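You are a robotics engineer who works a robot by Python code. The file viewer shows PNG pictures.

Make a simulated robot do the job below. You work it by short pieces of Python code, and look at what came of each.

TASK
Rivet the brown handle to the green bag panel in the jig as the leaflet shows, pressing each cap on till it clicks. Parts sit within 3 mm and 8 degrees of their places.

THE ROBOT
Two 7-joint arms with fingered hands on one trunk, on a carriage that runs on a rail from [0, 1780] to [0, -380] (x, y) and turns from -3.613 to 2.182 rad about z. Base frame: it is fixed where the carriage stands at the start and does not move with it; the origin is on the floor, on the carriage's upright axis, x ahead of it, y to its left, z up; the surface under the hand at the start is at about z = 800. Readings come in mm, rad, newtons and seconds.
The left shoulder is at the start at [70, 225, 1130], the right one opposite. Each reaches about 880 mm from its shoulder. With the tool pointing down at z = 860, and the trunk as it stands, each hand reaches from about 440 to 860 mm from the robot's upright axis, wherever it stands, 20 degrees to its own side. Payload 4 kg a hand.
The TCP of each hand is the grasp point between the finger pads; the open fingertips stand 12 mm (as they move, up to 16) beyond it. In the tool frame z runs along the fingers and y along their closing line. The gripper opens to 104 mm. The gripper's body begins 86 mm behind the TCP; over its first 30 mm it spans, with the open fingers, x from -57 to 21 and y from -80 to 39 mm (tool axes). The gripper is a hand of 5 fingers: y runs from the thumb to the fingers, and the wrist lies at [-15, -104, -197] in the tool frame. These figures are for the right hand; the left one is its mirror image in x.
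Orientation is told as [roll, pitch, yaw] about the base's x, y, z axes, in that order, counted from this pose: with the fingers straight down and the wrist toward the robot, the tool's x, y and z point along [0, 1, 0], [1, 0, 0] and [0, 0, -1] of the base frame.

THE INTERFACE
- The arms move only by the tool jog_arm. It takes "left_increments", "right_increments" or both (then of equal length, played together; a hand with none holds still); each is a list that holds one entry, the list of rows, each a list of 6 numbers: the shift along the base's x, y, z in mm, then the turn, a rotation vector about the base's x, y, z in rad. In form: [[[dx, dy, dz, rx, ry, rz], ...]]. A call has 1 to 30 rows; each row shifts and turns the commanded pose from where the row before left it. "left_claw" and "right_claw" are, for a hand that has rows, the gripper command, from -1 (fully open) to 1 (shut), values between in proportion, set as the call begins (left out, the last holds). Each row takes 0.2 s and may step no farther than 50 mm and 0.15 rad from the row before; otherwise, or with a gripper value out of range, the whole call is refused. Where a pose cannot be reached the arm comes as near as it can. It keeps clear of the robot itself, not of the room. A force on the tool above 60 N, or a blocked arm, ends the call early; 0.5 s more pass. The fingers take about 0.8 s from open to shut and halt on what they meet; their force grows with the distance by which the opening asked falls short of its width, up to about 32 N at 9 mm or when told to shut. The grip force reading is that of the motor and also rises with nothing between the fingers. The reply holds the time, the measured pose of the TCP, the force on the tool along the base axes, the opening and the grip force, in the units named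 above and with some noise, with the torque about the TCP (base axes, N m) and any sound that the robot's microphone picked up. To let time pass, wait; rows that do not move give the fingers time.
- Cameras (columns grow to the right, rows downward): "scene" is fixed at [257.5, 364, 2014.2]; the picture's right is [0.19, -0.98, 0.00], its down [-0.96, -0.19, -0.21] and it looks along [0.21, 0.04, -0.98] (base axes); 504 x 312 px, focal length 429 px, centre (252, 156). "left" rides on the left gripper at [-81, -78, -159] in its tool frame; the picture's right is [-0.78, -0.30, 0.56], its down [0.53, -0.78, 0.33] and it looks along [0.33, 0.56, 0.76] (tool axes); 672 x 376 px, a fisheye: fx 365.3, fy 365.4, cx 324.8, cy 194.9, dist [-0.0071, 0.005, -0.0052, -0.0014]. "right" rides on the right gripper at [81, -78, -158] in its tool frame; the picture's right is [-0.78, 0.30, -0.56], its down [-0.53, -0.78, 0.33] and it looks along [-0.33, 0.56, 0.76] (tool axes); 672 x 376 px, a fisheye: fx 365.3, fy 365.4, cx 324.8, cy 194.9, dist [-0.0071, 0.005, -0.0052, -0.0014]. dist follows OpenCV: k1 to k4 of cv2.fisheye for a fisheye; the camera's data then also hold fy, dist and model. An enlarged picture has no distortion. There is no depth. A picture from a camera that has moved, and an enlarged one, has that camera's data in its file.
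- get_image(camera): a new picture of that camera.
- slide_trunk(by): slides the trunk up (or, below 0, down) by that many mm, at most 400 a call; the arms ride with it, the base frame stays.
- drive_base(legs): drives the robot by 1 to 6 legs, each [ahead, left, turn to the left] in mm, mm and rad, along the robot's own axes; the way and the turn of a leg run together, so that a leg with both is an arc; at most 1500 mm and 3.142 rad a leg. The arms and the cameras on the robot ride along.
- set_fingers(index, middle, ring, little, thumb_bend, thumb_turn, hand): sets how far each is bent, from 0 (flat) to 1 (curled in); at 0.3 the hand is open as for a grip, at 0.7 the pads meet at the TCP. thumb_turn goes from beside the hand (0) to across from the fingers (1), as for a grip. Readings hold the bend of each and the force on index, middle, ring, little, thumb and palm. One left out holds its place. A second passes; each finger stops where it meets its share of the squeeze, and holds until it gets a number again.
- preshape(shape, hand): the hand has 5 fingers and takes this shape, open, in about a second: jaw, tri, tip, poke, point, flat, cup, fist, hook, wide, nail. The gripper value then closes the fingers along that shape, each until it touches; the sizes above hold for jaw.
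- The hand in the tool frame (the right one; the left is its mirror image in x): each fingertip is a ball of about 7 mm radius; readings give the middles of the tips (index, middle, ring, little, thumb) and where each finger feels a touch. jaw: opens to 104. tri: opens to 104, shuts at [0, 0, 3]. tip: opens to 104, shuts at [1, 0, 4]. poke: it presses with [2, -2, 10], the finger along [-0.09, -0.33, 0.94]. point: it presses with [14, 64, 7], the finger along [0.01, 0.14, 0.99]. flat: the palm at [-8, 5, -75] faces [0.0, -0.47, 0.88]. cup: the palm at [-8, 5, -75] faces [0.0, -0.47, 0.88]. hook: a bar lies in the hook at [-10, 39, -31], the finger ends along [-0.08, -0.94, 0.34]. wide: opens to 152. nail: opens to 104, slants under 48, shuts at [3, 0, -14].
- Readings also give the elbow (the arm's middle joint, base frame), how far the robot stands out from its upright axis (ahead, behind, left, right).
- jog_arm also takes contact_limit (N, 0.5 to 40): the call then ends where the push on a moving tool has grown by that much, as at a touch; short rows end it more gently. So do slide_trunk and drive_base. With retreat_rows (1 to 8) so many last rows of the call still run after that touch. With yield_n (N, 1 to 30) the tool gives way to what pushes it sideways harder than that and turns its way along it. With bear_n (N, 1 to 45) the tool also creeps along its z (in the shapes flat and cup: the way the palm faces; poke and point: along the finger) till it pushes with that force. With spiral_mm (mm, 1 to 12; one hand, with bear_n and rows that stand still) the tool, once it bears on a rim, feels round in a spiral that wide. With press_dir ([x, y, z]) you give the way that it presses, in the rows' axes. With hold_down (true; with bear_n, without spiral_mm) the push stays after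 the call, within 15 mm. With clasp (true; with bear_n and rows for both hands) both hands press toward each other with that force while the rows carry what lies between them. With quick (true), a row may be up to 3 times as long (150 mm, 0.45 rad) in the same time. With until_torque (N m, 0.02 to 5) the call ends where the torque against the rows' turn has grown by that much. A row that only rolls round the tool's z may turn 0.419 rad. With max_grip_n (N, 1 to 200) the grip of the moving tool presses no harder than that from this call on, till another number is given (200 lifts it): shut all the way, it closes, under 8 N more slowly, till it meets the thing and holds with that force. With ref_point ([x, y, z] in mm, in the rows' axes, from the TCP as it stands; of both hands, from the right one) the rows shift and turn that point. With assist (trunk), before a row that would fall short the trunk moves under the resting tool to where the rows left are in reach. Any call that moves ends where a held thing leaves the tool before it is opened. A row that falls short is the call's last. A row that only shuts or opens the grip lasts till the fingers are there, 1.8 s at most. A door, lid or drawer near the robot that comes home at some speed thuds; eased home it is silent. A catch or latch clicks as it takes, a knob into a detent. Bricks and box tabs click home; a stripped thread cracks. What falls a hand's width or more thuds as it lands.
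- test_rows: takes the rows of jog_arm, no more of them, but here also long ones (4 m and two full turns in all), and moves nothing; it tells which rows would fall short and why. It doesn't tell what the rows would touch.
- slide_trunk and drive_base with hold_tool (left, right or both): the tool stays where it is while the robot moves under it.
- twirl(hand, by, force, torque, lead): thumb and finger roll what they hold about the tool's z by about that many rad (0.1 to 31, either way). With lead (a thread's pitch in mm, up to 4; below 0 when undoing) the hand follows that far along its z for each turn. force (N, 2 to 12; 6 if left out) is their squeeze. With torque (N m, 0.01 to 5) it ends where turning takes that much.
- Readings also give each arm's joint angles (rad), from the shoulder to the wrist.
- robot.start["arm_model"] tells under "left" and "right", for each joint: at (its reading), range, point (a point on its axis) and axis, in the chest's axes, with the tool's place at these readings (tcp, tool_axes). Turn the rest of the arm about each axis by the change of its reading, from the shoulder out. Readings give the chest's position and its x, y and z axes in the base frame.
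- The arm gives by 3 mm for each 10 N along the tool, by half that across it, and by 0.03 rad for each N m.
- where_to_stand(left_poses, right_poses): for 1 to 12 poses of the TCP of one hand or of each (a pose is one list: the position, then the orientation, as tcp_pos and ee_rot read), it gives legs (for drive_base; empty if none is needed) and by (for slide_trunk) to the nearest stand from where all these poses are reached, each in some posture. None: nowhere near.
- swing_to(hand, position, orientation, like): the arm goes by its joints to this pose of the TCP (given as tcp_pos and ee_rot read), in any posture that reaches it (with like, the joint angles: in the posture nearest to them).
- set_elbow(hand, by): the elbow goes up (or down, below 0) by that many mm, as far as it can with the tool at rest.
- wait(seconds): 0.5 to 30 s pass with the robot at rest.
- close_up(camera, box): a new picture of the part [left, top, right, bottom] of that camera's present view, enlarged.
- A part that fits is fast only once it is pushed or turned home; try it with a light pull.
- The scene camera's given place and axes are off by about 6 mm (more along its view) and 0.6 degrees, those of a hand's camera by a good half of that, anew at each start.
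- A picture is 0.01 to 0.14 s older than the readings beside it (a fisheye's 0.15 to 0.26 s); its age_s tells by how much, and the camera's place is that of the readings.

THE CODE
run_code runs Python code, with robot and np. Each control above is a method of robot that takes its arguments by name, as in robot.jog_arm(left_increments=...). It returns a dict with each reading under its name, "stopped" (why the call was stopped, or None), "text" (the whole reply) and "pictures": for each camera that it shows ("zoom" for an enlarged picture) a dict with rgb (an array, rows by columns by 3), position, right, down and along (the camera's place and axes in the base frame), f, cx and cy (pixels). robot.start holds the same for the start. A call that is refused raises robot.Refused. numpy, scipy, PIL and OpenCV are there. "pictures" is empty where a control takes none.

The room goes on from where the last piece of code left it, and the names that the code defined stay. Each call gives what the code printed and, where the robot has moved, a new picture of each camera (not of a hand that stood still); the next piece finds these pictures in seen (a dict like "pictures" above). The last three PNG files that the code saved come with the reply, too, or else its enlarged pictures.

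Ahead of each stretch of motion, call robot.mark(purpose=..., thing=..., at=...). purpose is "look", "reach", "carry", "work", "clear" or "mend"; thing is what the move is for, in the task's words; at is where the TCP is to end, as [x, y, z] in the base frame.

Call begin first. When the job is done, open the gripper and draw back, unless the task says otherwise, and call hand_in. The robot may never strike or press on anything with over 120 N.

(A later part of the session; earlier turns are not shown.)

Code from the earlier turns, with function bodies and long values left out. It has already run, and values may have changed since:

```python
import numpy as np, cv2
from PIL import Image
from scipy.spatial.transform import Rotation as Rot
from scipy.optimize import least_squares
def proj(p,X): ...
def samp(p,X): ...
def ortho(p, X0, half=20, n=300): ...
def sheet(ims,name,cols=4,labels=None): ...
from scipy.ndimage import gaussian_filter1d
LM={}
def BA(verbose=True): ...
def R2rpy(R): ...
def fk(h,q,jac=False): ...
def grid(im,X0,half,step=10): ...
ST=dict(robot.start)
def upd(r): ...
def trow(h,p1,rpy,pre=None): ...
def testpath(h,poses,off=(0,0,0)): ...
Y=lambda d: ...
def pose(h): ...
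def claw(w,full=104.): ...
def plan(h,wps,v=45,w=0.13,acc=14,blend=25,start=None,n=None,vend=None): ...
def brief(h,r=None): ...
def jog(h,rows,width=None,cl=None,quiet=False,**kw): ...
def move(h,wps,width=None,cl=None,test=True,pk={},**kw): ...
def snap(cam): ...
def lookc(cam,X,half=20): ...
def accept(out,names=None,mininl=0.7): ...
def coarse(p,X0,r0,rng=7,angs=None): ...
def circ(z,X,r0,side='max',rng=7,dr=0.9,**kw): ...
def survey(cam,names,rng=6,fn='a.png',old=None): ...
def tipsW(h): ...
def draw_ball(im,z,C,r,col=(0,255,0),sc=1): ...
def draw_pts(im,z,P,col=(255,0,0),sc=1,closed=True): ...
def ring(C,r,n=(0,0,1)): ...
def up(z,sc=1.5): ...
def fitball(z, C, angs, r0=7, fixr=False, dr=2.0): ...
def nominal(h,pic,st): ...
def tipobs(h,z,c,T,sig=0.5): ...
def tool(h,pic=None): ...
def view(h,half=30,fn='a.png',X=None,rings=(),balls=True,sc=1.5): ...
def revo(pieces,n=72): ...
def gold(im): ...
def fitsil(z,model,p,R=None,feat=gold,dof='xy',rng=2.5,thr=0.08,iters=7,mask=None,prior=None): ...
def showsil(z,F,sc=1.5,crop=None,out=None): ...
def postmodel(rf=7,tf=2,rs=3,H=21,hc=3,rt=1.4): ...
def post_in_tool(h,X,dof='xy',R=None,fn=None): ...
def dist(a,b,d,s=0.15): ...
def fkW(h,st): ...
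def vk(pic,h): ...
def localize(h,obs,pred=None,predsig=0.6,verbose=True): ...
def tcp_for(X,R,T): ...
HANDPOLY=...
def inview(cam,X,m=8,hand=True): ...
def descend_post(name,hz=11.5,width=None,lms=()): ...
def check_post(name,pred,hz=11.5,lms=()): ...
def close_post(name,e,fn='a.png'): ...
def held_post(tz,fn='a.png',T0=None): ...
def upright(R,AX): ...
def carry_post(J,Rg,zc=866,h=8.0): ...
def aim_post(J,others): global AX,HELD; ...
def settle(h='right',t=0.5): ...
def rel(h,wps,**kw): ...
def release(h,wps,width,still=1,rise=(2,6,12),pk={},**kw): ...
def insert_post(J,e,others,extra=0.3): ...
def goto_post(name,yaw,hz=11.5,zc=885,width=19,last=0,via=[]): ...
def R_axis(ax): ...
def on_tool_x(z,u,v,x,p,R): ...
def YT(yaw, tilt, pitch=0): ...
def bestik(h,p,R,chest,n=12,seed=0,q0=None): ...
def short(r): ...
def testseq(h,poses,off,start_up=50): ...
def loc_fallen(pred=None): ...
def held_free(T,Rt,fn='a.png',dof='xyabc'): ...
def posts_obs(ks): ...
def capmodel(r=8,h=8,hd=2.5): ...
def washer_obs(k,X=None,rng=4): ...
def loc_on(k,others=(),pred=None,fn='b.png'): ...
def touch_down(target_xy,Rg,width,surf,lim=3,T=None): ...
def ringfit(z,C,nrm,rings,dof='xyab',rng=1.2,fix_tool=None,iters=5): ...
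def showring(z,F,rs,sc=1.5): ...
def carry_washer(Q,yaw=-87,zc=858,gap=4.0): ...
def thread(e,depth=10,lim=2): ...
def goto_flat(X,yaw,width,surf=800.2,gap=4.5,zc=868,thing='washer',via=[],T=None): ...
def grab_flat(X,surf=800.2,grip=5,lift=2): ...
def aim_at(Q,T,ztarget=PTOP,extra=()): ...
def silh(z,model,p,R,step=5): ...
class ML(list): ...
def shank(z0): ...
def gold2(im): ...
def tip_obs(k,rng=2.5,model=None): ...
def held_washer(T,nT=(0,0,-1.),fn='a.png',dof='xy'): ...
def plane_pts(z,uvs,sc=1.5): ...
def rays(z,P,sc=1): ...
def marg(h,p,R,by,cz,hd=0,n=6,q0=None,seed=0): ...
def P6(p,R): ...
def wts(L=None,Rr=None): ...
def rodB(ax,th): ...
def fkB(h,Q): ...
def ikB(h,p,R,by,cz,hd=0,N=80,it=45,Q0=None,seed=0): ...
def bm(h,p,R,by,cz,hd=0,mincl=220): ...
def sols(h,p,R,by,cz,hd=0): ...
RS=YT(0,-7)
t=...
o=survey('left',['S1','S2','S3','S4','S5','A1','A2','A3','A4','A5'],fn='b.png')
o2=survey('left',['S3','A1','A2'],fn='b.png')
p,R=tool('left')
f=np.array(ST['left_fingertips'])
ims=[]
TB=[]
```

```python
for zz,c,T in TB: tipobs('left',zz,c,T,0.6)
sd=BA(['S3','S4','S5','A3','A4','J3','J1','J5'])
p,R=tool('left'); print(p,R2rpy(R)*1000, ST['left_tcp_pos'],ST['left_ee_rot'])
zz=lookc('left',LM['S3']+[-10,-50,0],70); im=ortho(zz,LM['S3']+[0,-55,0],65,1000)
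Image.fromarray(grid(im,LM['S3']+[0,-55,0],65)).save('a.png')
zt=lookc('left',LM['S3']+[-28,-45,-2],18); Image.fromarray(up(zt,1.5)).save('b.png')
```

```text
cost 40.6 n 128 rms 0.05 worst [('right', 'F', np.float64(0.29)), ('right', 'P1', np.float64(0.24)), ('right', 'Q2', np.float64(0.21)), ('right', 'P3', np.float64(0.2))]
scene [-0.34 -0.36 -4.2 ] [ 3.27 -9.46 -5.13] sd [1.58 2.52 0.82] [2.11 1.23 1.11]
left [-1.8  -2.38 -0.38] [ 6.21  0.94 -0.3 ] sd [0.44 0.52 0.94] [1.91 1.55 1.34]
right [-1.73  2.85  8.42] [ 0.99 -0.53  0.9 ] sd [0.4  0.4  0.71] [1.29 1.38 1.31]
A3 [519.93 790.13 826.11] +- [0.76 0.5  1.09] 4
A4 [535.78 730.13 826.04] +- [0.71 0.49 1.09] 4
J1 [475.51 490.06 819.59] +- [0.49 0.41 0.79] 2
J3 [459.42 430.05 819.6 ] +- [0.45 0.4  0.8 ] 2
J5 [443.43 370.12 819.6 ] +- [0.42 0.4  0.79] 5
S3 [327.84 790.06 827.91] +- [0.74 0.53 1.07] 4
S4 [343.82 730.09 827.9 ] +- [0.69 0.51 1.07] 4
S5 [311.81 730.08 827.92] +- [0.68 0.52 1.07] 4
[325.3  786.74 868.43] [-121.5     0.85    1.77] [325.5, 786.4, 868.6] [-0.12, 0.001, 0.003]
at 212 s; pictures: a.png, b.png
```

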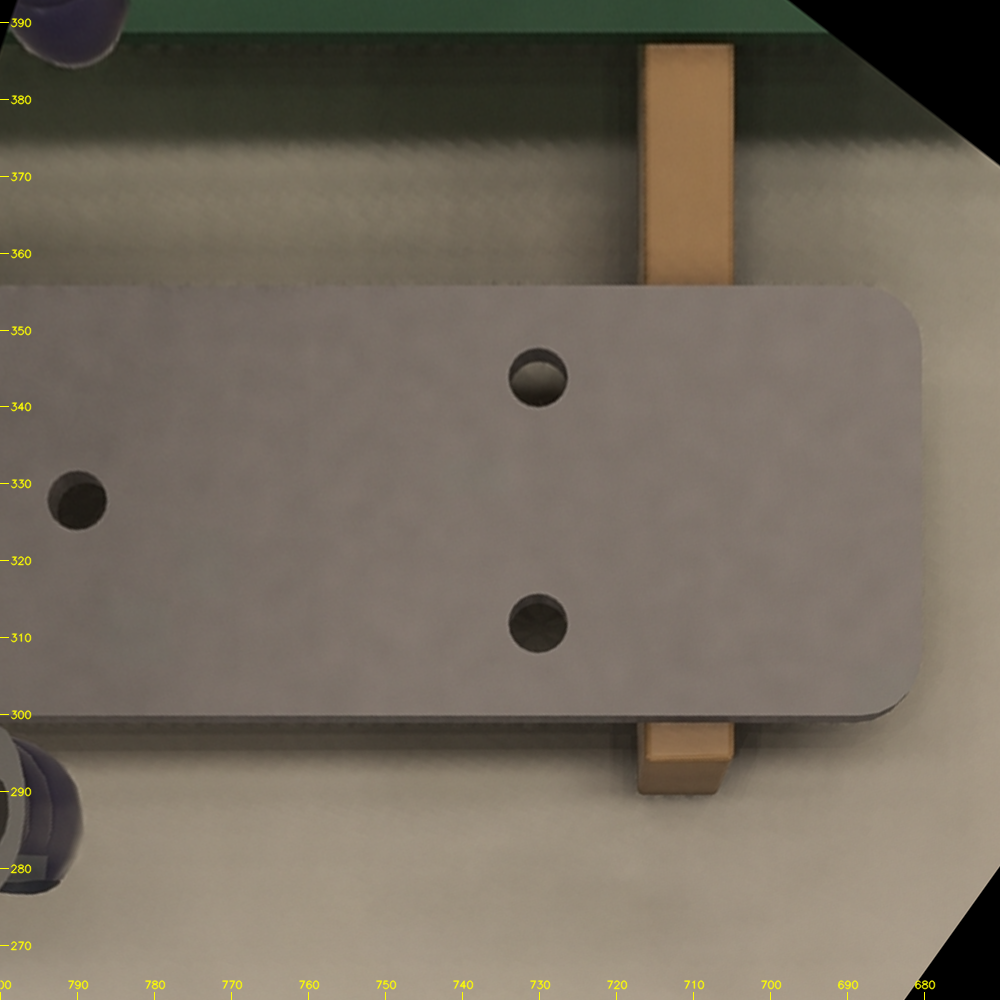

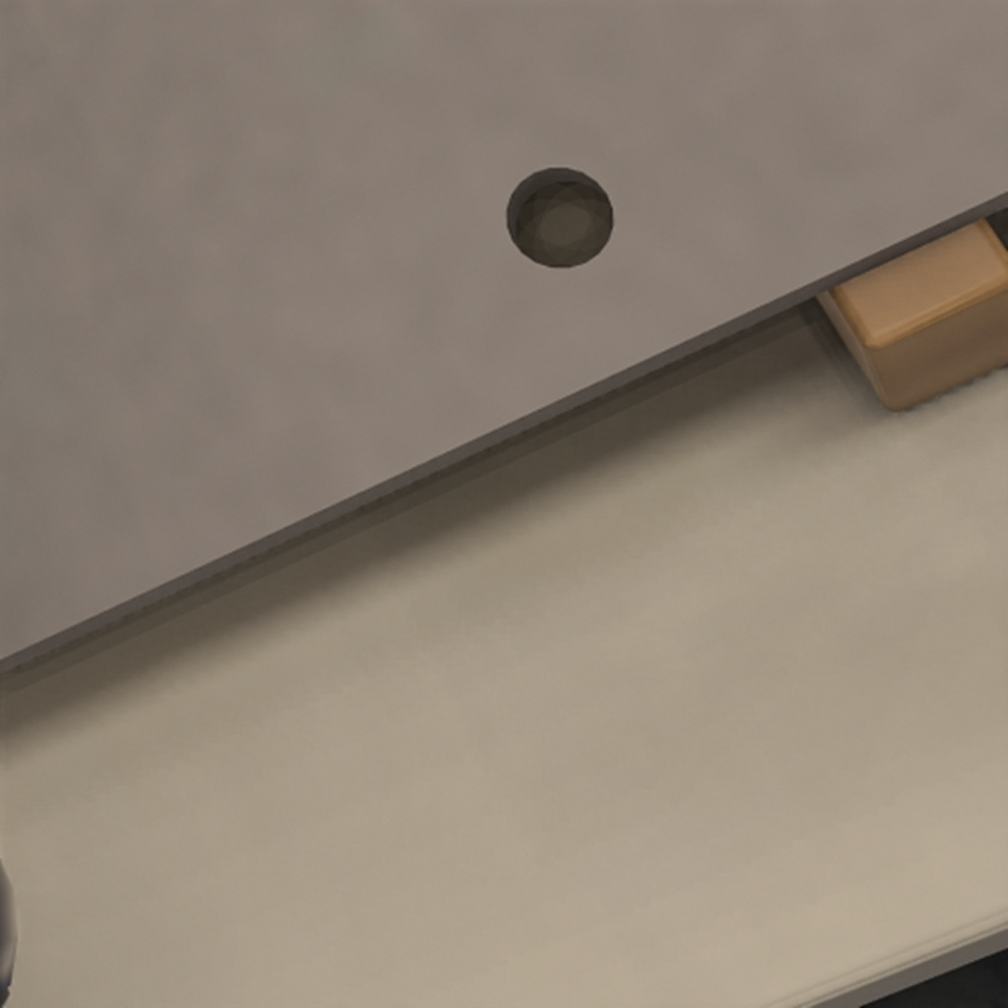

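```python
RS=YT(0,-7,-1.3)
g=np.array([327.4,785.5,830.4])
r=rel('left',[(g+[0,0,18],RS),(g,RS)],width=70,pk=dict(v=14,acc=6,blend=10),contact_limit=6)
def loc(h,names,pred=None,fn='b.png',rng=4):
    o=survey(h,names,rng=rng,fn=fn); return localize(h,[(o[k][0],o[k][1]['c'],LM[k],0.12) for k in o if o[k][1]['inl']>0.8],pred)
p,R=loc('left',['S3','S4','S5','A3','A4','A5'])
print(p+np.array(ST['left_fingertips'])@R.T)
z=view('left',half=55)
```

```text
left t 214.1 p [328.7, 786.8, 830.3] rpy [-0.123, -0.026, 0.002] F [0.1, -0.8, -0.4] w 72.8 g 0.0 ff [0.1, 0.1, 0.1, 0.1, 0.0, 0.0] idx [-6.2 41.4  4.1] th [  0.2 -43.6   3. ] stop None
   > left joints allow a turn about the tool's z of: [0.698, -2.094]
  cam-tool [327.77 787.32 830.96] [-122.55  -23.65    0.86]
S3 [327.47 791.36 827.91] d [-0.36  1.3 ] r 3.87 inl 1.0
S4 [343.44 731.19 827.9 ] d [-0.38  1.1 ] r 3.86 inl 1.0
S5 [311.42 731.21 827.92] d [-0.39  1.13] r 3.86 inl 1.0
A3 [519.69 791.18 826.11] d [-0.24  1.05] r 3.85 inl 1.0
A4 [535.56 731.07 826.04] d [-0.22  0.93] r 3.85 inl 0.98
A5 [503.63 731.1  826.06] d [-0.2   0.96] r 3.85 inl 0.99
loc [328.31 786.23 830.53] [-123.11  -24.61    1.64] corr [ 0.43 -1.07 -0.47] sd [0.13 0.23 0.32] res [0.04, 0.01, 0.04, 0.05, 0.02, 0.03] 
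[[369.79 779.64 828.24]
 [370.22 796.18 825.9 ]
 [371.62 812.55 828.75]
 [371.54 829.97 839.29]
 [284.8  785.98 826.46]]
at 215 s; pictures: scene, left, b.png, a.png
```

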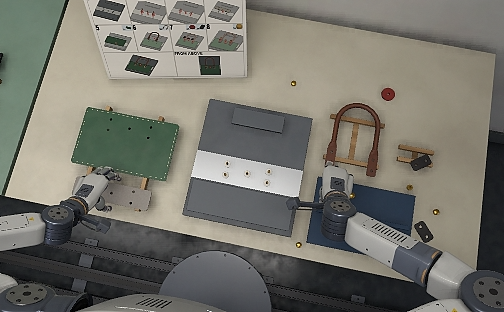

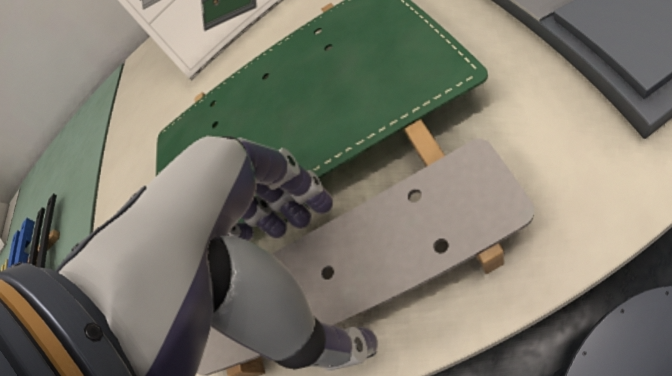

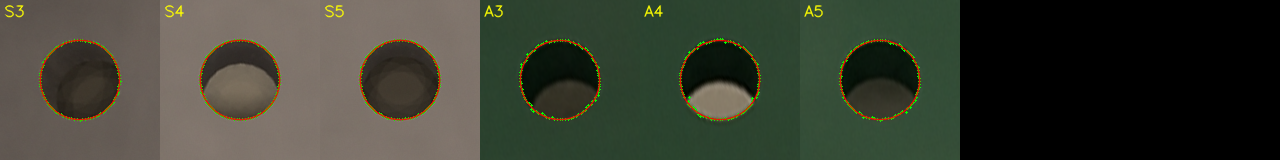

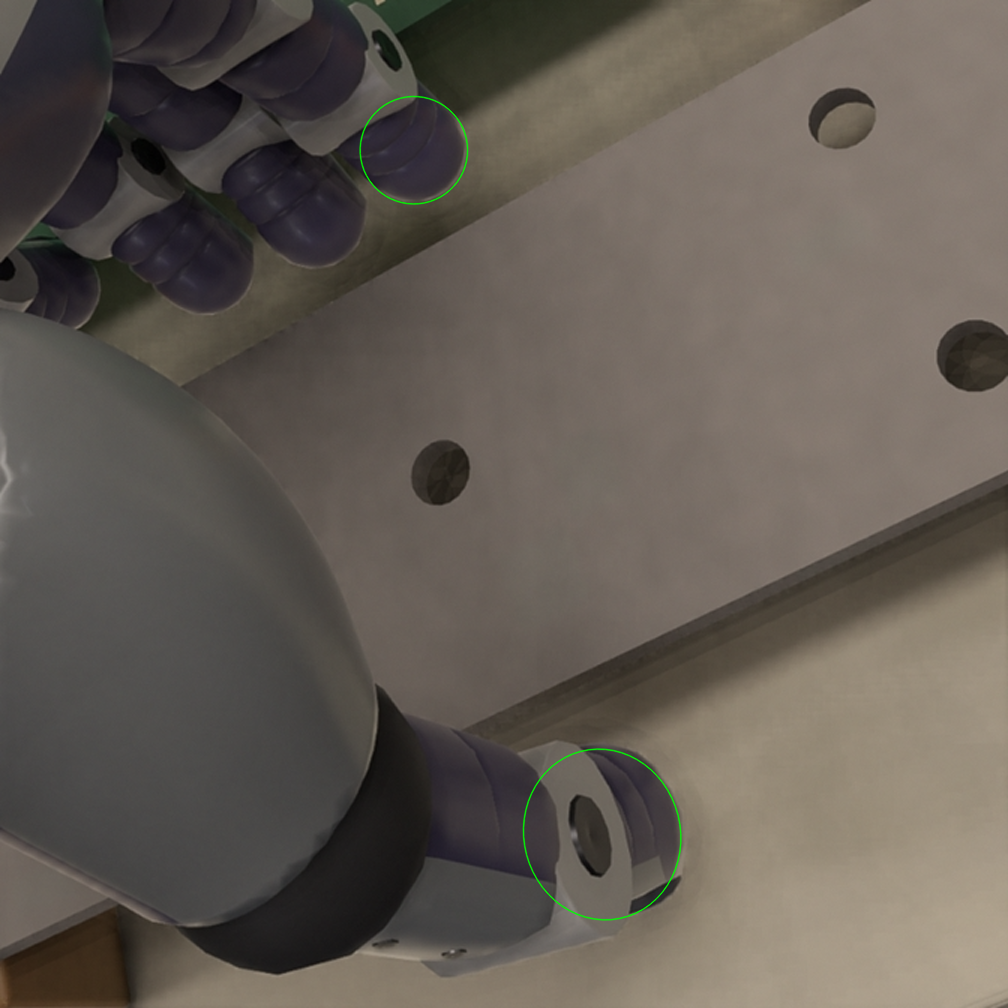

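```python
r=jog('left',[[0,0,-1.2,0,0,0],[0]*6,[0]*6,[0]*6],cl=1,max_grip_n=12)
print(ST['left_fingertips'])
robot.mark(purpose='carry',thing='grey strip',at=[459,426,832])
r=jog('left',[[0,0,3,0,0,0],[0,0,6,0,0,0],[0,0,8,0,0,0],[0,0,5,0,0,0]]); settle('left'); brief('left')
z=view('left',half=70)
```

```text
left t 215.8 p [329.0, 785.5, 829.6] rpy [-0.123, -0.026, 0.002] F [0.8, 0.2, -0.1] w 54.4 g 4.3 ff [0.9, 0.1, 0.1, 0.0, 0.9, 0.0] idx [-6.3 30.   3.9] th [  0.6 -39.1   2.7] stop None
   > left_mean force: [0.51, 0.0, -0.09]
   > left_touch: [[-6.0, 24.7, 3.5], -, -, -, [-0.2, -32.3, 4.5]]
   > right_mean force: [-0.02, -0.07, -0.04]
   > left joints allow a turn about the tool's z of: [0.698, -2.094]
[[-6.3, 30.0, 3.9], [11.1, 31.5, 3.4], [27.5, 30.7, -0.3], [42.4, 28.3, -12.0], [0.6, -39.1, 2.7]]
left t 217.1 p [330.1, 786.7, 851.1] rpy [-0.124, -0.025, 0.001] F [0.6, 0.2, -0.7] w 48.3 g 12.0 ff [7.2, 3.8, 1.3, 0.0, 12.3, 0.0] idx [-6.1 29.3  3.9] th [ -1.4 -35.5   3.5] stop None
   > left_touch: [[-6.4, 24.8, 5.0], [11.3, 24.6, 3.2], [28.0, 25.0, -0.2], -, [-0.9, -31.4, 2.7]]
   > left joints allow a turn about the tool's z of: [0.524, -1.92]
left t 217.6 p [330.0, 786.7, 851.0] rpy [-0.126, -0.025, 0.001] F [0.2, -0.5, -0.1] w 48.3 g 11.5 ff [7.2, 3.7, 1.2, 0.0, 12.2, 0.0] idx [-6.1 29.3  3.9] th [ -1.4 -35.5   3.5] stop None
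at 218 s; pictures: scene, left, a.png
```

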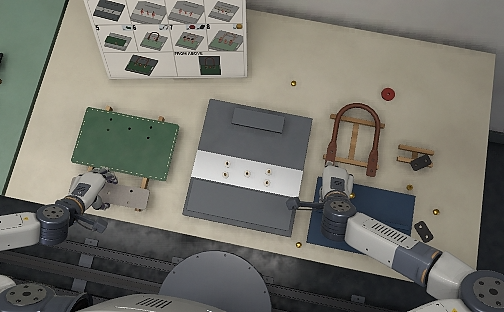

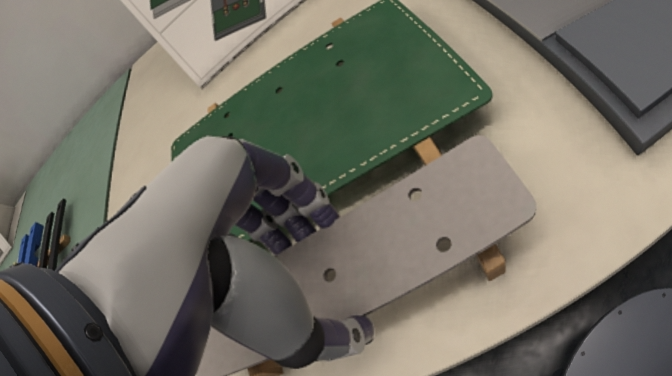

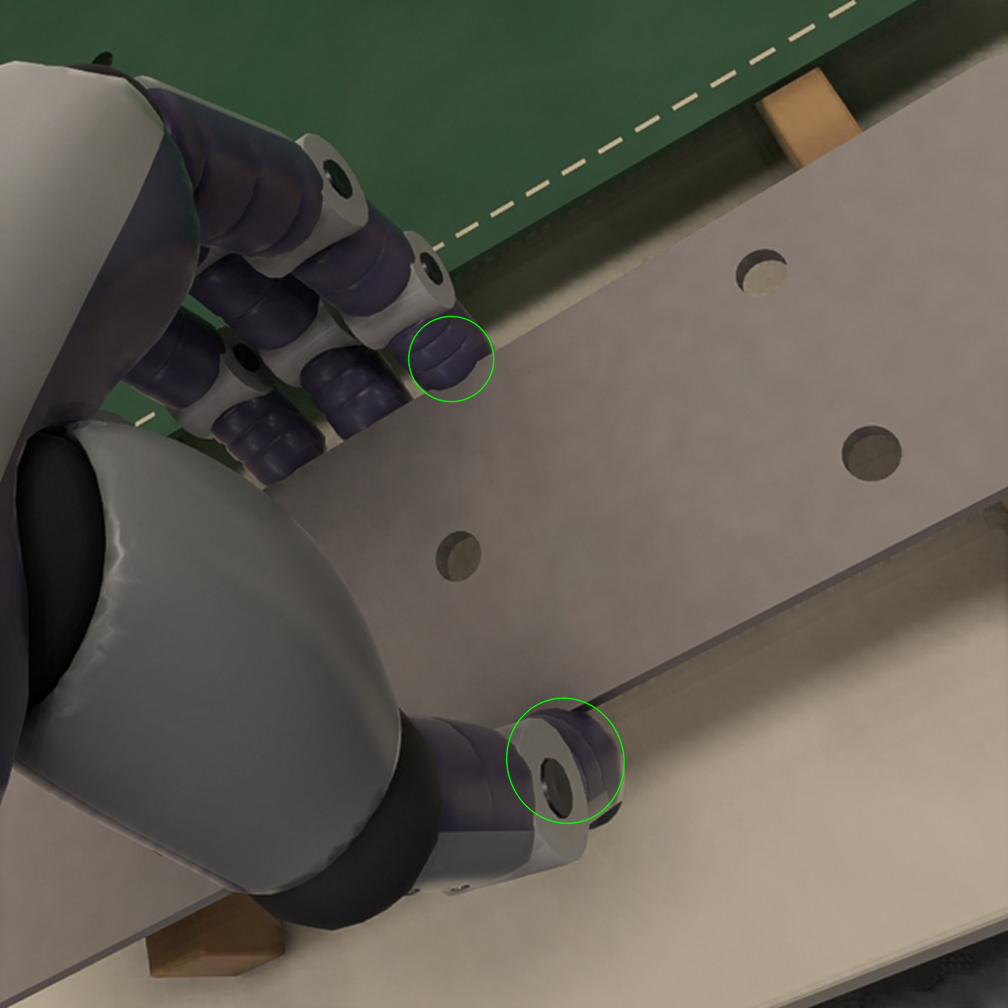

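```python
def m_hole(x,y,r=3.8,n=36,an=(0,360)):
    t=np.radians(np.linspace(*an,n,endpoint=False)); return np.c_[x+r*np.cos(t),y+r*np.sin(t),-np.cos(t),-np.sin(t)]
def m_arc(x,y,r,an,n=20):
    t=np.radians(np.linspace(*an,n)); return np.c_[x+r*np.cos(t),y+r*np.sin(t),np.cos(t),np.sin(t)]
def m_line(a,b,nrm,step=2.0):
    a=np.array(a,float);b=np.array(b,float); n=max(2,int(np.linalg.norm(b-a)/step)); P=a+np.linspace(0,1,n)[:,None]*(b-a); return np.c_[P,np.tile(nrm,(n,1))]
def zooms(cam,pts,half=28): return [lookc(cam,X,half) for X in pts if inview(cam,X,m=0,hand=False)]
def edges(zs,M,p,R,dr,thr=0.35,ming=0.25):
    X=p+M[:,:2]@R[:,:2].T; Nn=M[:,2:4]@R[:,:2].T; rs=np.linspace(-dr,dr,61)
    sc=np.full((len(zs),len(M)),9.)
    for j,z in enumerate(zs):
        uv=np.array(proj(z,X)); H,W=z['rgb'].shape[:2]; sc[j]=np.maximum(abs(uv[:,0]/W-.5),abs(uv[:,1]/H-.5))
    J=sc.argmin(0); out=[]
    for j,z in enumerate(zs):
        I=np.where((J==j)&(sc[j]<0.46))[0]
        if not len(I): continue
        im=samp(z,X[I,None]+Nn[I,None]*rs[None,:,None]).astype(float); sg=max(0.8,0.09/(rs[1]-rs[0]))
        g=np.linalg.norm(np.gradient(gaussian_filter1d(im,sg,axis=1,mode='nearest'),axis=1),axis=2)/(rs[1]-rs[0])/10; g[:,:2]=0;g[:,-2:]=0
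        for i,row in zip(I,g):
            m=row.max()
            if m<ming: continue
            k=[k for k in range(1,60) if row[k]>=row[k-1] and row[k]>=row[k+1] and row[k]>thr*m][0]
            den=row[k-1]-2*row[k]+row[k+1]; kk=k+(0.5*(row[k-1]-row[k+1])/den if den<0 else 0)
            q=X[i]+Nn[i]*np.interp(kk,np.arange(61),rs); d=q-z['position']; out.append((i,j,d/np.linalg.norm(d)))
    return out
def platefit(zs,M,p,R,dof='xyzabc',drs=(3,1.8,1.0,0.8),zprior=None,quiet=False,**kw):
    idx=['xyzabc'.index(c) for c in dof]; p=np.array(p,float); p0=p.copy()
    for dr in drs:
        ob=edges(zs,M,p,R,dr,**kw); I=np.array([o[0] for o in ob]); O=np.array([zs[o[1]]['position'] for o in ob]); D=np.array([o[2] for o in ob])
        def ap(q):
            d=np.zeros(6);d[idx]=q; return p+d[:3],Rot.from_rotvec(d[3:]).as_matrix()@R
        def f(q):
            c,Rr=ap(q); n=Rr[:,2]; P=O+D*(((c-O)@n)/(D@n))[:,None]; L=(P-c)@Rr
            r=((L[:,:2]-M[I,:2])*M[I,2:4]).sum(1)
            return r if zprior is None else np.r_[r,(c[2]-p0[2])/zprior*0.1]
        s=least_squares(f,np.zeros(len(idx)),loss='cauchy',f_scale=0.1*max(1,dr),x_scale=np.array([1,1,1,.01,.01,.01])[idx]); p,R=ap(s.x)
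    sd=np.sqrt(np.diag(np.linalg.pinv(s.jac.T@s.jac)))*0.1
    F=dict(p=p,R=R,inl=float((np.abs(s.fun)<0.15).mean()),ob=ob,M=M,zs=zs,res=s.fun)
    if not quiet: print('fit',p,'deg',np.degrees(Rot.from_matrix(R).as_rotvec()),'inl',round(F['inl'],2),'n',len(ob),'sd',np.round(sd*np.array([1,1,1,57,57,57])[idx],2))
    return F
def showplate(F,fn='a.png',cols=4,n=480):
    ims=[]
    for j,z in enumerate(F['zs']):
        im=z['rgb'].copy(); X=F['p']+F['M'][:,:2]@F['R'][:,:2].T
        for u in proj(z,X):
            if np.all(np.abs(u)<2000): cv2.circle(im,(int(u[0]),int(u[1])),2,(255,0,0),-1)
        for (i,jj,d),r_ in zip(F['ob'],F['res']):
            if jj==j: u=proj(z,z['position']+d*200); cv2.circle(im,(int(u[0]),int(u[1])),2,(0,255,0) if abs(r_)<0.15 else (255,255,0),-1)
        ims.append(cv2.resize(im,(n,int(n*im.shape[0]/im.shape[1])),interpolation=cv2.INTER_AREA))
    sheet(ims,fn,cols)
MS=np.r_[m_hole(0,0),m_hole(16,-60),m_hole(-16,-60),m_line((28,-25),(28,-98),(1,0)),m_line((-28,-22),(-28,-98),(-1,0)),m_line((-17,-110),(17,-110),(0,-1))]
def held_strip(T,RT,fn='a.png',**kw):
    p,R=tool('left'); c=p+R@T; Rs=R@RT
    zs=zooms('left',[c+Rs@v for v in([0,-10,0],[14,-55,0],[-14,-55,0],[0,-95,0])],30)
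    F=platefit(zs,MS,c,Rs,**kw); showplate(F,fn); T2=(F['p']-p)@R; print(' in tool',T2); return T2,R.T@F['R'],F
p,R=tool('left'); c0=np.array([p[0]-3,790.5,p[2]-1.6]); STT,STR,F=held_strip((c0-p)@R,R.T)
```

```text
fit [325.66 788.89 850.43] deg [-0.19 -0.27  1.71] inl 0.95 n 197 sd [0.05 0.03 0.11 0.09 0.07 0.04]
 in tool [ 2.85 -2.78  0.88]
at 218 s; pictures: a.png
```

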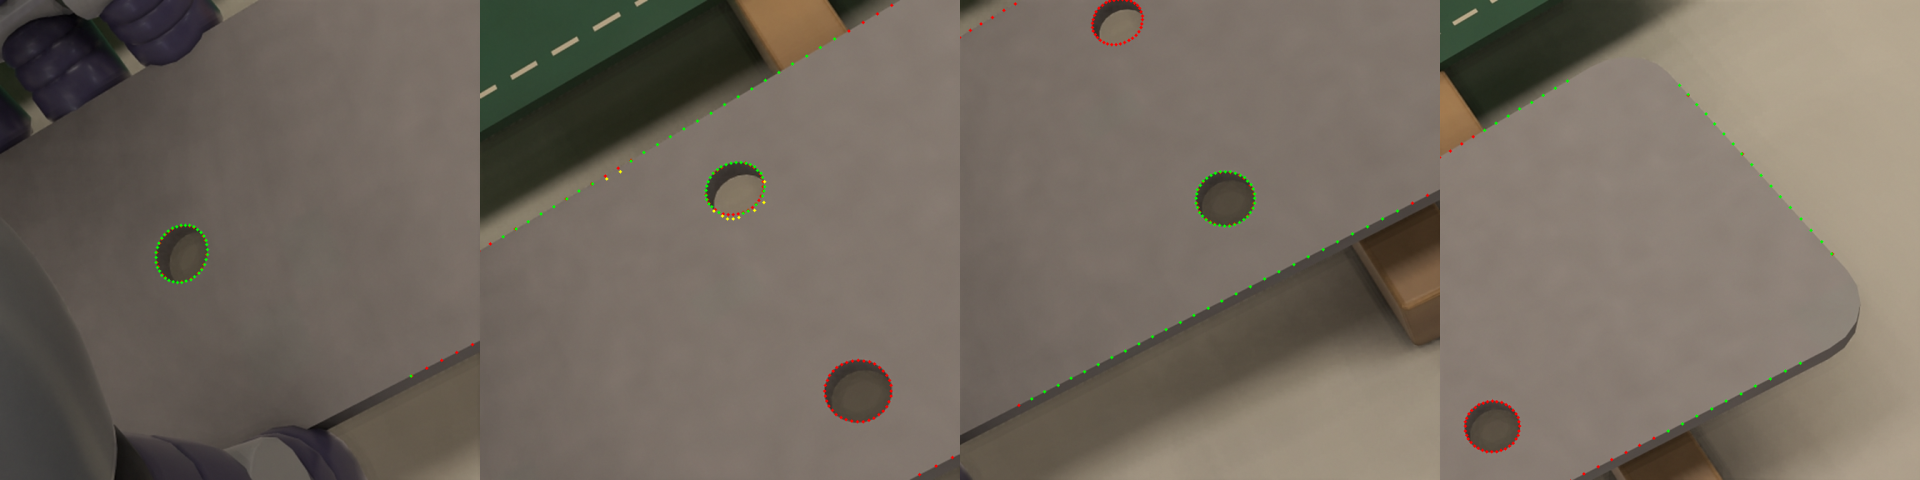

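```python
snap('right'); snap('scene'); print({k:LM[k] for k in LM if k[0] in 'QJF'})
ims=[];QO={}
for k in('Q3','Q4','Q5'):
    zq,F=tip_obs(k,model=shank(2.3)); QO[k]=(zq,F); print(k,F['p'],F['p']-LM[k],round(F['inl'],2)); ims.append(showsil(zq,F,1.5,1.5,380))
sheet(ims,'b.png',5)
zs=lookc('scene',[459,430,830],50); X0=np.array([459.4,430,840.6]); Image.fromarray(grid(ortho(zs,X0,75,1000),X0,75)).save('a.png')
zr=lookc('right',[440,320,820],70); X0=np.array([450,330,819.6]); Image.fromarray(grid(ortho(zr,X0,70,1000),X0,70)).save('c.png')
```

```text
{'J5': array([443.43, 370.12, 819.6 ]), 'J1': array([475.51, 490.06, 819.59]), 'J2': array([443.4 , 490.02, 819.61]), 'J3': array([459.42, 430.05, 819.6 ]), 'J4': array([475.44, 370.12, 819.55]), 'Q1': array([475.15, 490.14, 819.59]), 'F': array([389.76, 252.94, 806.75]), 'Q2': array([442.9 , 490.38, 819.51]), 'Q3': array([458.9 , 430.05, 819.63]), 'Q4': array([476.12, 370.76, 819.52]), 'Q5': array([443.75, 370.22, 819.6 ])}
Q3 [458.21 431.36 819.63] [-0.69  1.31  0.  ] 0.5
Q4 [475.23 372.16 819.52] [-0.89  1.4   0.  ] 0.53
Q5 [443.01 371.07 819.6 ] [-0.74  0.85  0.  ] 0.45
at 218 s; pictures: b.png, a.png, c.png
```

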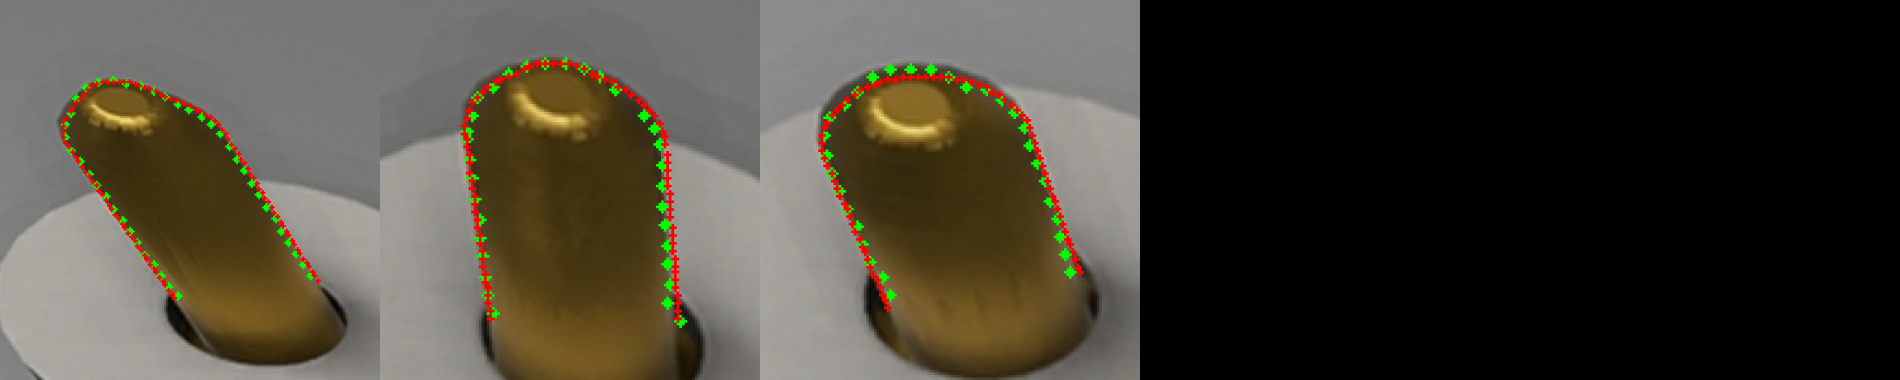

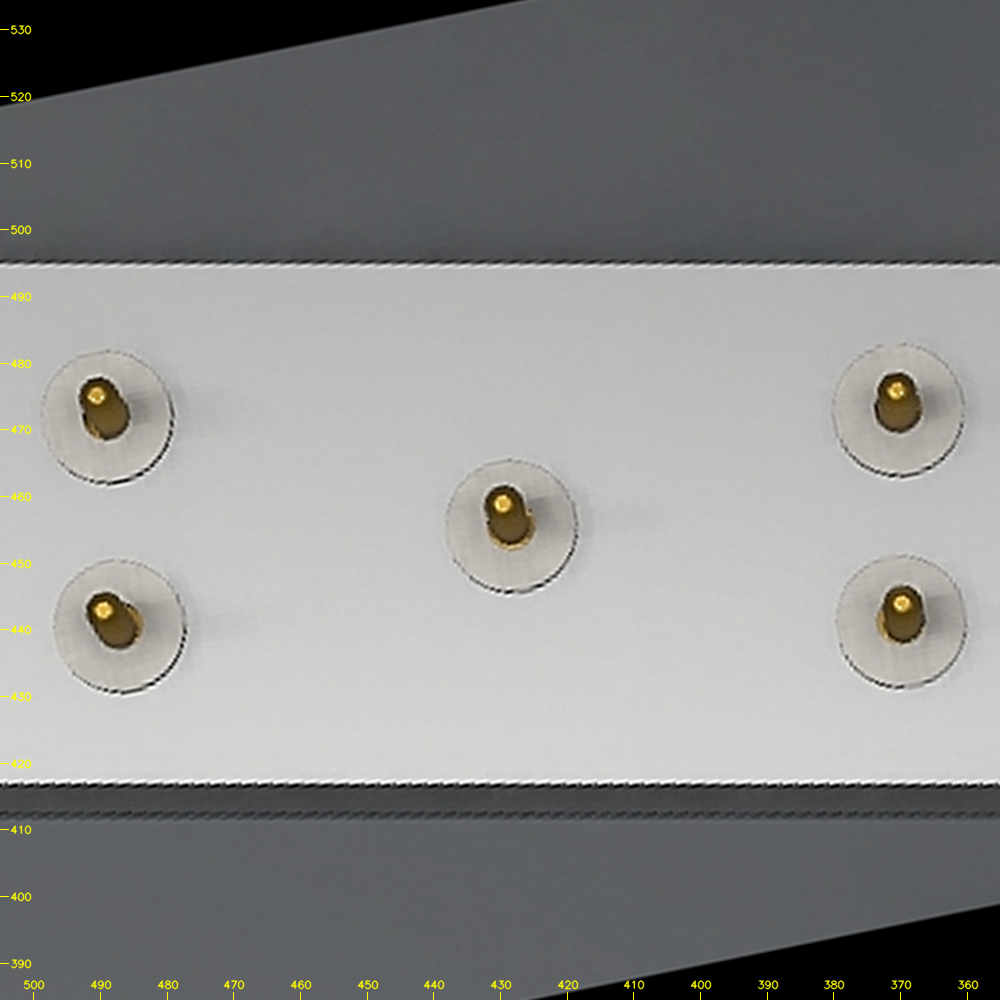

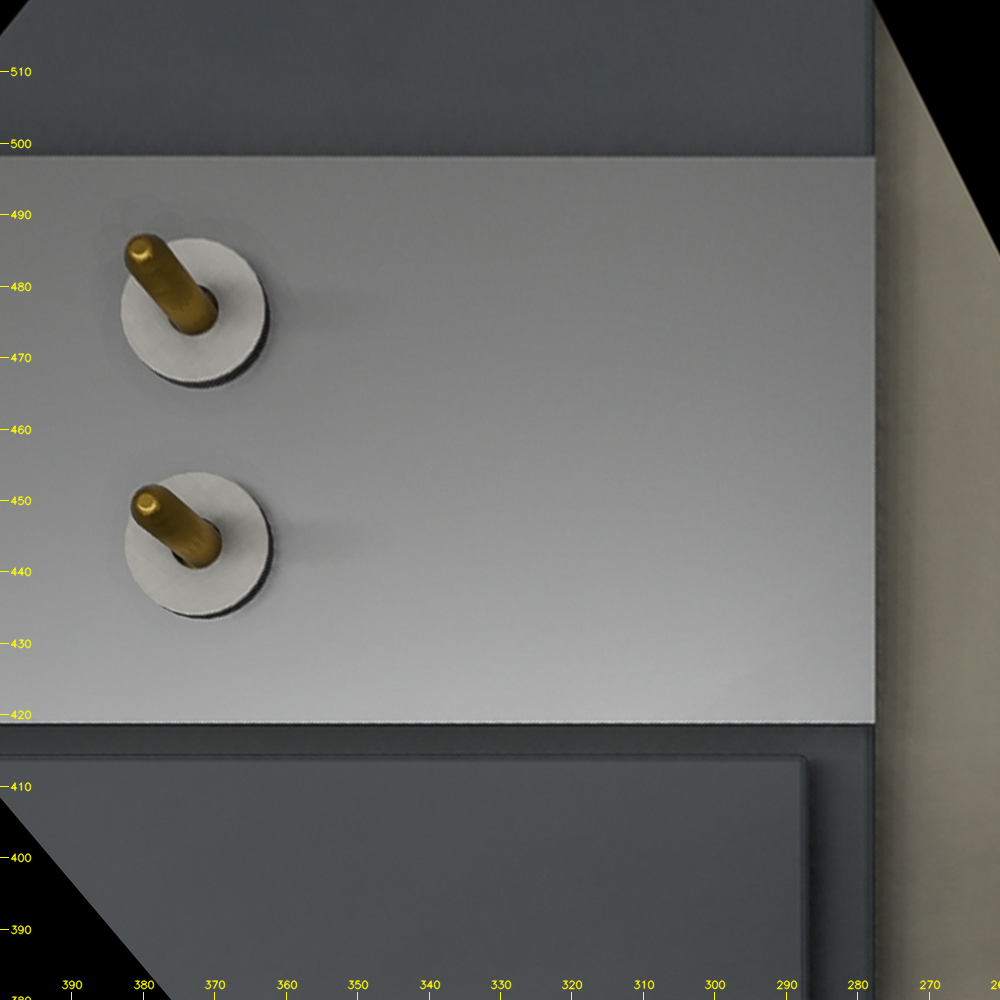

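```python
QT={'Q1':[475.15,490.5],'Q2':[443.1,489.55],'Q3':[458.95,429.55],'Q4':[475.9,370.45],'Q5':[443.95,369.8]}
for k,v in QT.items(): LM[k]=np.r_[v,819.6]
JC=np.array([459.35,430.0,819.6])
q0=np.array(ST['right_joint angles']); ch=np.array(ST['chest position'])
for tgt in([480,100,980],[500,120,1000]):
    Rt=YT(0,15); Q,mg,cl,P=ikB('right',tgt,Rt,ch[1],ch[2],Q0=[[0.9,1.2,-1.5,2.0,0.2,-0.8,1.5]],it=40); q1=Q[0]; print(q1,mg)
    for s_ in np.linspace(0,1,9):
        p,R,Pj=fk('right',q0+(q1-q0)*s_); p=p+ch
        pts=p+np.array([[0,0,10],[81,-78,-158],[100,-95,-175],[-58,74,0],[24,-68,0],[-58,40,-100]])@R.T
        print('  %.2f'%s_,p.round(),'tool z',R[:,2].round(2),'low',pts[:,2].min().round(),'cam',pts[1].round())
```

```text
[ 1.02  1.53 -1.41  1.98  1.21 -0.54  0.68] [0.54]
  0.00 [461. 216. 882.] tool z [ 0.    0.01 -1.  ] low 872.0 cam [ 383.  297. 1041.]
  0.12 [416. 264. 882.] tool z [-0.2   0.53 -0.82] low 829.0 cam [ 428.  271. 1075.]
  0.25 [417. 308. 922.] tool z [-0.02  0.9  -0.44] low 842.0 cam [ 468.  211. 1082.]
  0.38 [458. 316. 975.] tool z [ 0.43  0.9  -0.1 ] low 908.0 cam [ 473.  142. 1060.]
  0.50 [ 513.  279. 1013.] tool z [ 0.85  0.53 -0.03] low 992.0 cam [ 440.  100. 1028.]
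  0.62 [ 550.  211. 1021.] tool z [ 0.96  0.06 -0.26] low 1008.0 cam [ 392.  100. 1015.]
  0.75 [ 553.  144. 1006.] tool z [ 0.74 -0.21 -0.64] low 981.0 cam [ 362.  127. 1038.]
  0.88 [524. 104. 985.] tool z [ 0.34 -0.12 -0.93] low 963.0 cam [ 368.  148. 1092.]
  1.00 [480. 100. 980.] tool z [-0.    0.26 -0.97] low 965.0 cam [ 402.  137. 1154.]
[ 1.1   1.47 -1.41  1.98  1.2  -0.64  0.73] [0.54]
  0.00 [461. 216. 882.] tool z [ 0.    0.01 -1.  ] low 872.0 cam [ 383.  297. 1041.]
  0.12 [421. 269. 887.] tool z [-0.2   0.54 -0.82] low 833.0 cam [ 430.  274. 1080.]
  0.25 [427. 317. 933.] tool z [-0.01  0.91 -0.42] low 851.0 cam [ 473.  216. 1092.]
  0.38 [473. 326. 992.] tool z [ 0.44  0.89 -0.06] low 923.0 cam [ 482.  150. 1073.]
  0.50 [ 531.  289. 1035.] tool z [0.85 0.52 0.02] low 1013.0 cam [ 454.  111. 1042.]
  0.62 [ 571.  221. 1047.] tool z [ 0.98  0.04 -0.21] low 1022.0 cam [ 410.  114. 1030.]
  0.75 [ 575.  155. 1031.] tool z [ 0.76 -0.22 -0.61] low 1004.0 cam [ 383.  144. 1055.]
  0.88 [ 546.  118. 1007.] tool z [ 0.36 -0.12 -0.93] low 983.0 cam [ 390.  167. 1111.]
  1.00 [ 500.  120. 1000.] tool z [-0.    0.26 -0.97] low 985.0 cam [ 422.  157. 1174.]
at 218 s; pictures: none, as the robot has not moved
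```

```python
def jog2(rl,rr,wl=None,wr=None,test=True,quiet=False,**kw):
    n=max(len(rl),len(rr)); rl=[list(map(float,x)) for x in rl]+[[0.]*6]*(n-len(rl)); rr=[list(map(float,x)) for x in rr]+[[0.]*6]*(n-len(rr))
    if test:
        t=robot.test_rows(left_increments=[rl],right_increments=[rr])['text']
        if not t.startswith('every row'): print(t); raise RuntimeError('reach')
    a={}
    if wl is not None: a['left_claw']=claw(wl)
    if wr is not None: a['right_claw']=claw(wr)
    r=upd(robot.jog_arm(left_increments=[rl],right_increments=[rr],**a,**kw))
    if not quiet: brief('left'); brief('right',r)
    return r
Rz=lambda d:Rot.from_euler('z',d,degrees=True).as_matrix()
Rg=Rz(0.3)@STR.T; g=np.array([459.4,430.0,840.6+3.1+7])-Rg@STT
p,R=tool('left'); print(p,g)
rl=plan('left',[(p+[5,-12,24],None),(np.r_[g[:2]+[-4,12],p[2]+24],Rg),(g,Rg)],v=36,acc=7,blend=24,start=(p,R))
rr=plan('right',[([470,100,950],Y(-15))],v=30,acc=9); print(len(rl),len(rr))
robot.mark(purpose='carry',thing='grey strip',at=[float(x) for x in g-[0,0,18]])
r=jog2(rl,rr); settle('left')
STT,STR,F=held_strip(STT,STR)
z=view('left',half=70,fn='b.png',X=JC+[0,-60,20],balls=False)
```

```text
[328.41 786.18 851.73] [462.09 427.22 851.97]
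17 8
left t 221.3 p [462.2, 428.0, 852.1] rpy [-0.122, -0.02, -0.022] F [0.3, 0.3, 0.3] w 47.4 g 12.0 ff [6.2, 4.1, 1.5, 0.0, 11.7, 0.1] idx [-6.1 30.1  3.9] th [  0.4 -36.4   2.4] stop None
right t 221.3 p [469.3, 100.3, 950.2] rpy [-0.01, 0.0, -0.259] F [0.6, 0.0, 0.1] w 27.0 g 0.1 ff [0.1, 0.1, 0.0, 0.1, 0.0, 0.1] idx [  2.   20.8 -12.9] th [  2.5 -22.1 -14.5] stop None
   > left_touch: [[-5.6, 25.3, 3.8], [10.9, 24.9, 3.5], [26.8, 23.6, 0.7], -, [-0.3, -31.4, 2.4]]
   > left joints allow a turn about the tool's z of: [1.222, -1.745]
   > right joints allow a turn about the tool's z of: [5.411, -0.524]
fit [459.   430.73 849.44] deg [ 0.4   0.07 -0.17] inl 0.98 n 197 sd [0.05 0.02 0.1  0.08 0.07 0.04]
 in tool [ 3.38 -2.57  1.2 ]
at 222 s; pictures: scene, right, left, a.png, b.png
```

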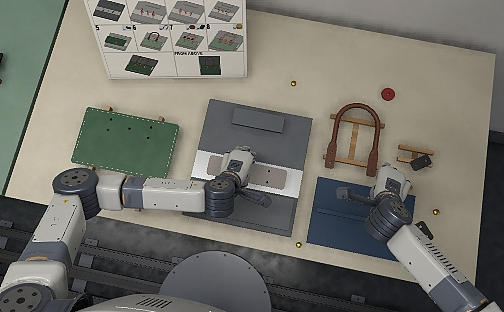

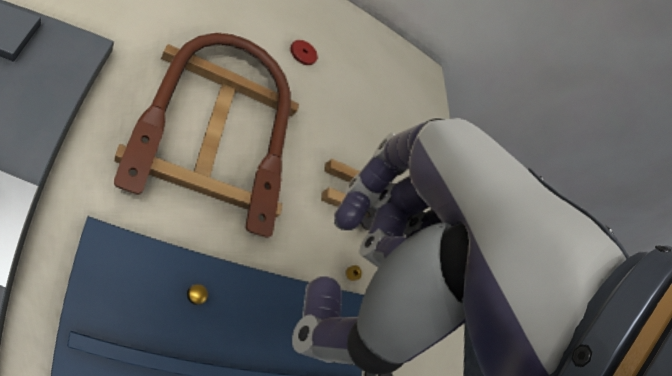

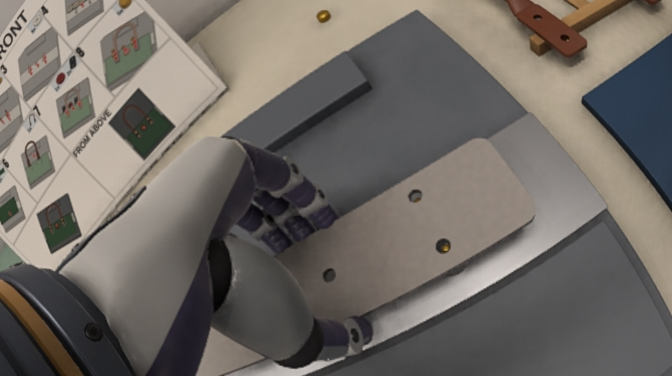

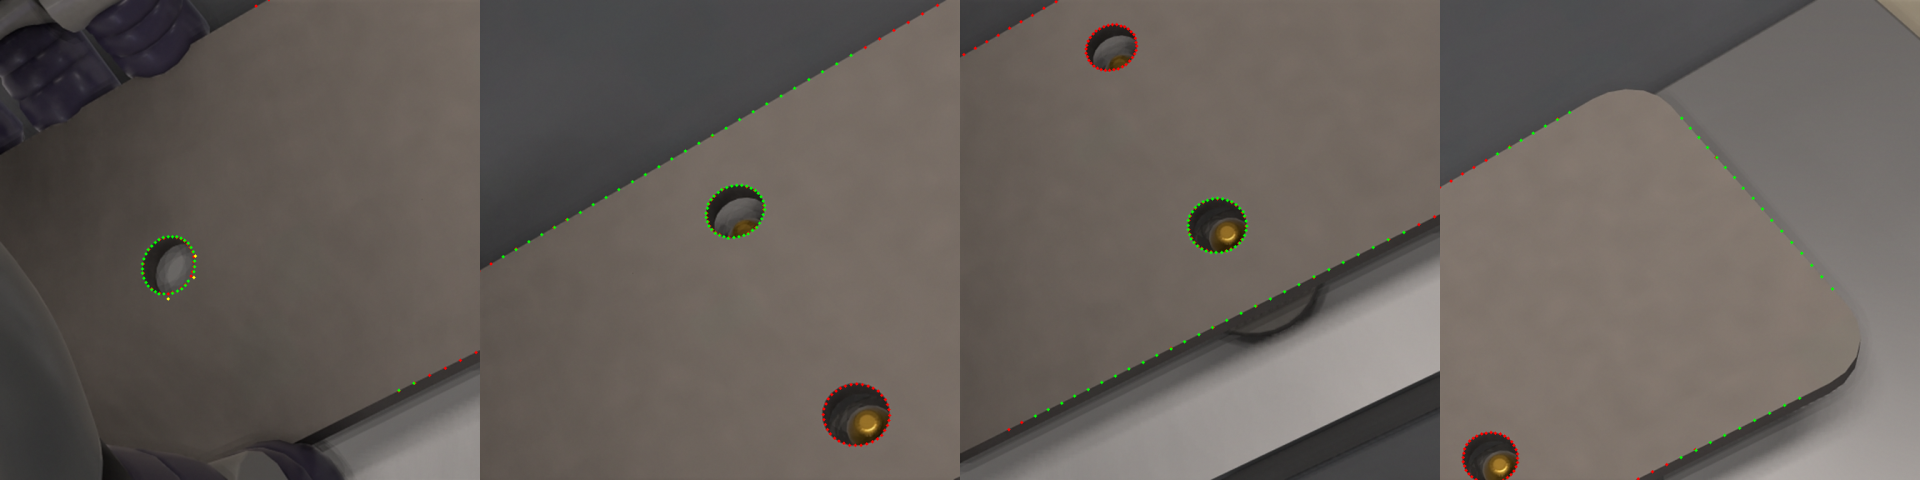

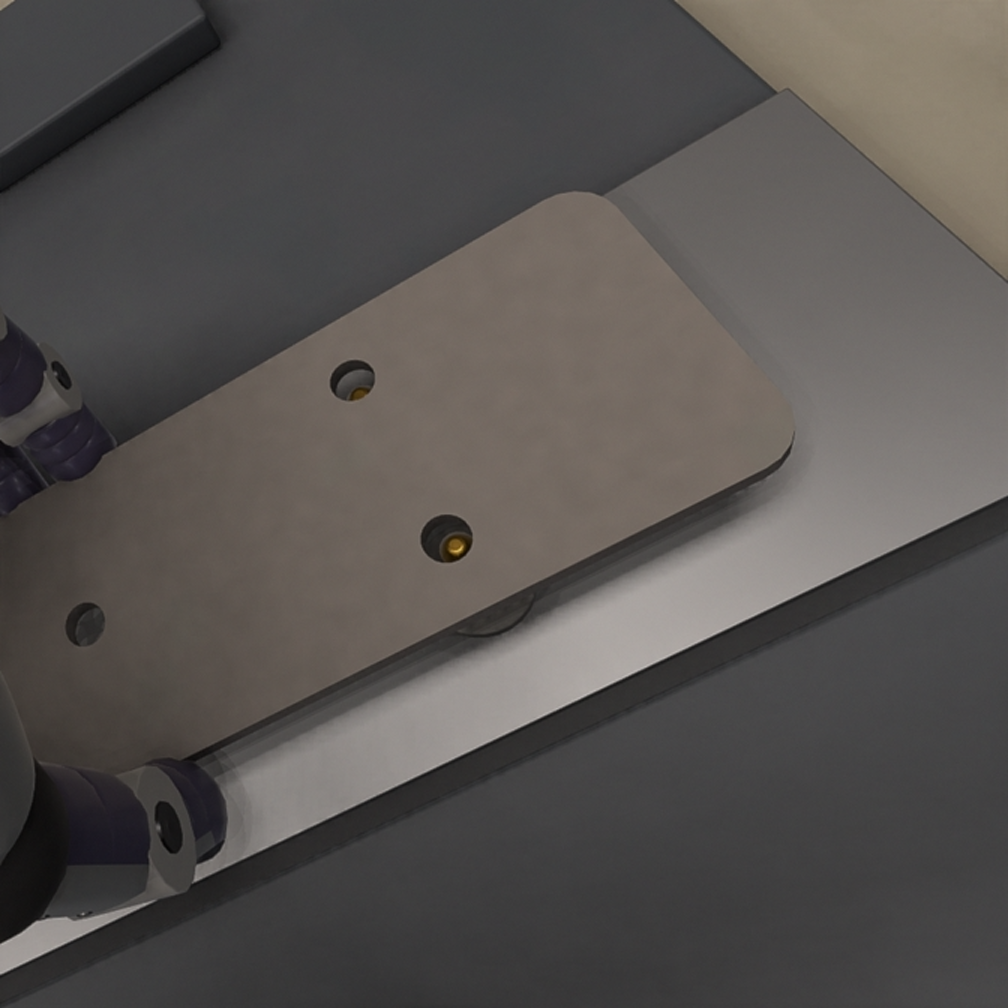

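```python
MJ=np.r_[m_line((39.7,-150),(39.7,-115),(1,0)),m_line((-39.7,-150),(-39.7,-25),(-1,0)),m_line((-36,-153.5),(36,-153.5),(0,-1))]
zs=zooms('left',[JC+v for v in([25,-135,0],[-25,-135,0],[-39,-90,0],[-39,-45,0])],30)
FJ=platefit(zs,MJ,JC,np.eye(3),dof='xyc',drs=(2,1.2,0.8)); showplate(FJ,'a.png')
ims=[]
for k in('Q4','Q5'):
    X=LM[k]+[0,0,21]; zq=lookc('left',X,10); ims.append(grid(ortho(zq,X,6,600),X,6,1))
sheet(ims,'b.png',2)
print([F['p']+F['R']@[a,b,0] for a,b in((16,-60),(-16,-60),(16,60),(-16,60))])
# scene view of the strip's far end
zs_=lookc('scene',[459,400,845],45); X0=np.array([459.4,400,849.5]); Image.fromarray(grid(ortho(zs_,X0,90,900),X0,90)).save('c.png')
```

```text
fit [459.73 430.32 819.6 ] deg [0.   0.   0.01] inl 0.85 n 115 sd [0.03 0.02 0.02]
[array([474.81, 370.68, 849.  ]), array([442.81, 370.78, 849.05]), array([475.18, 490.68, 849.84]), array([443.18, 490.77, 849.88])]
at 222 s; pictures: a.png, b.png, c.png
```

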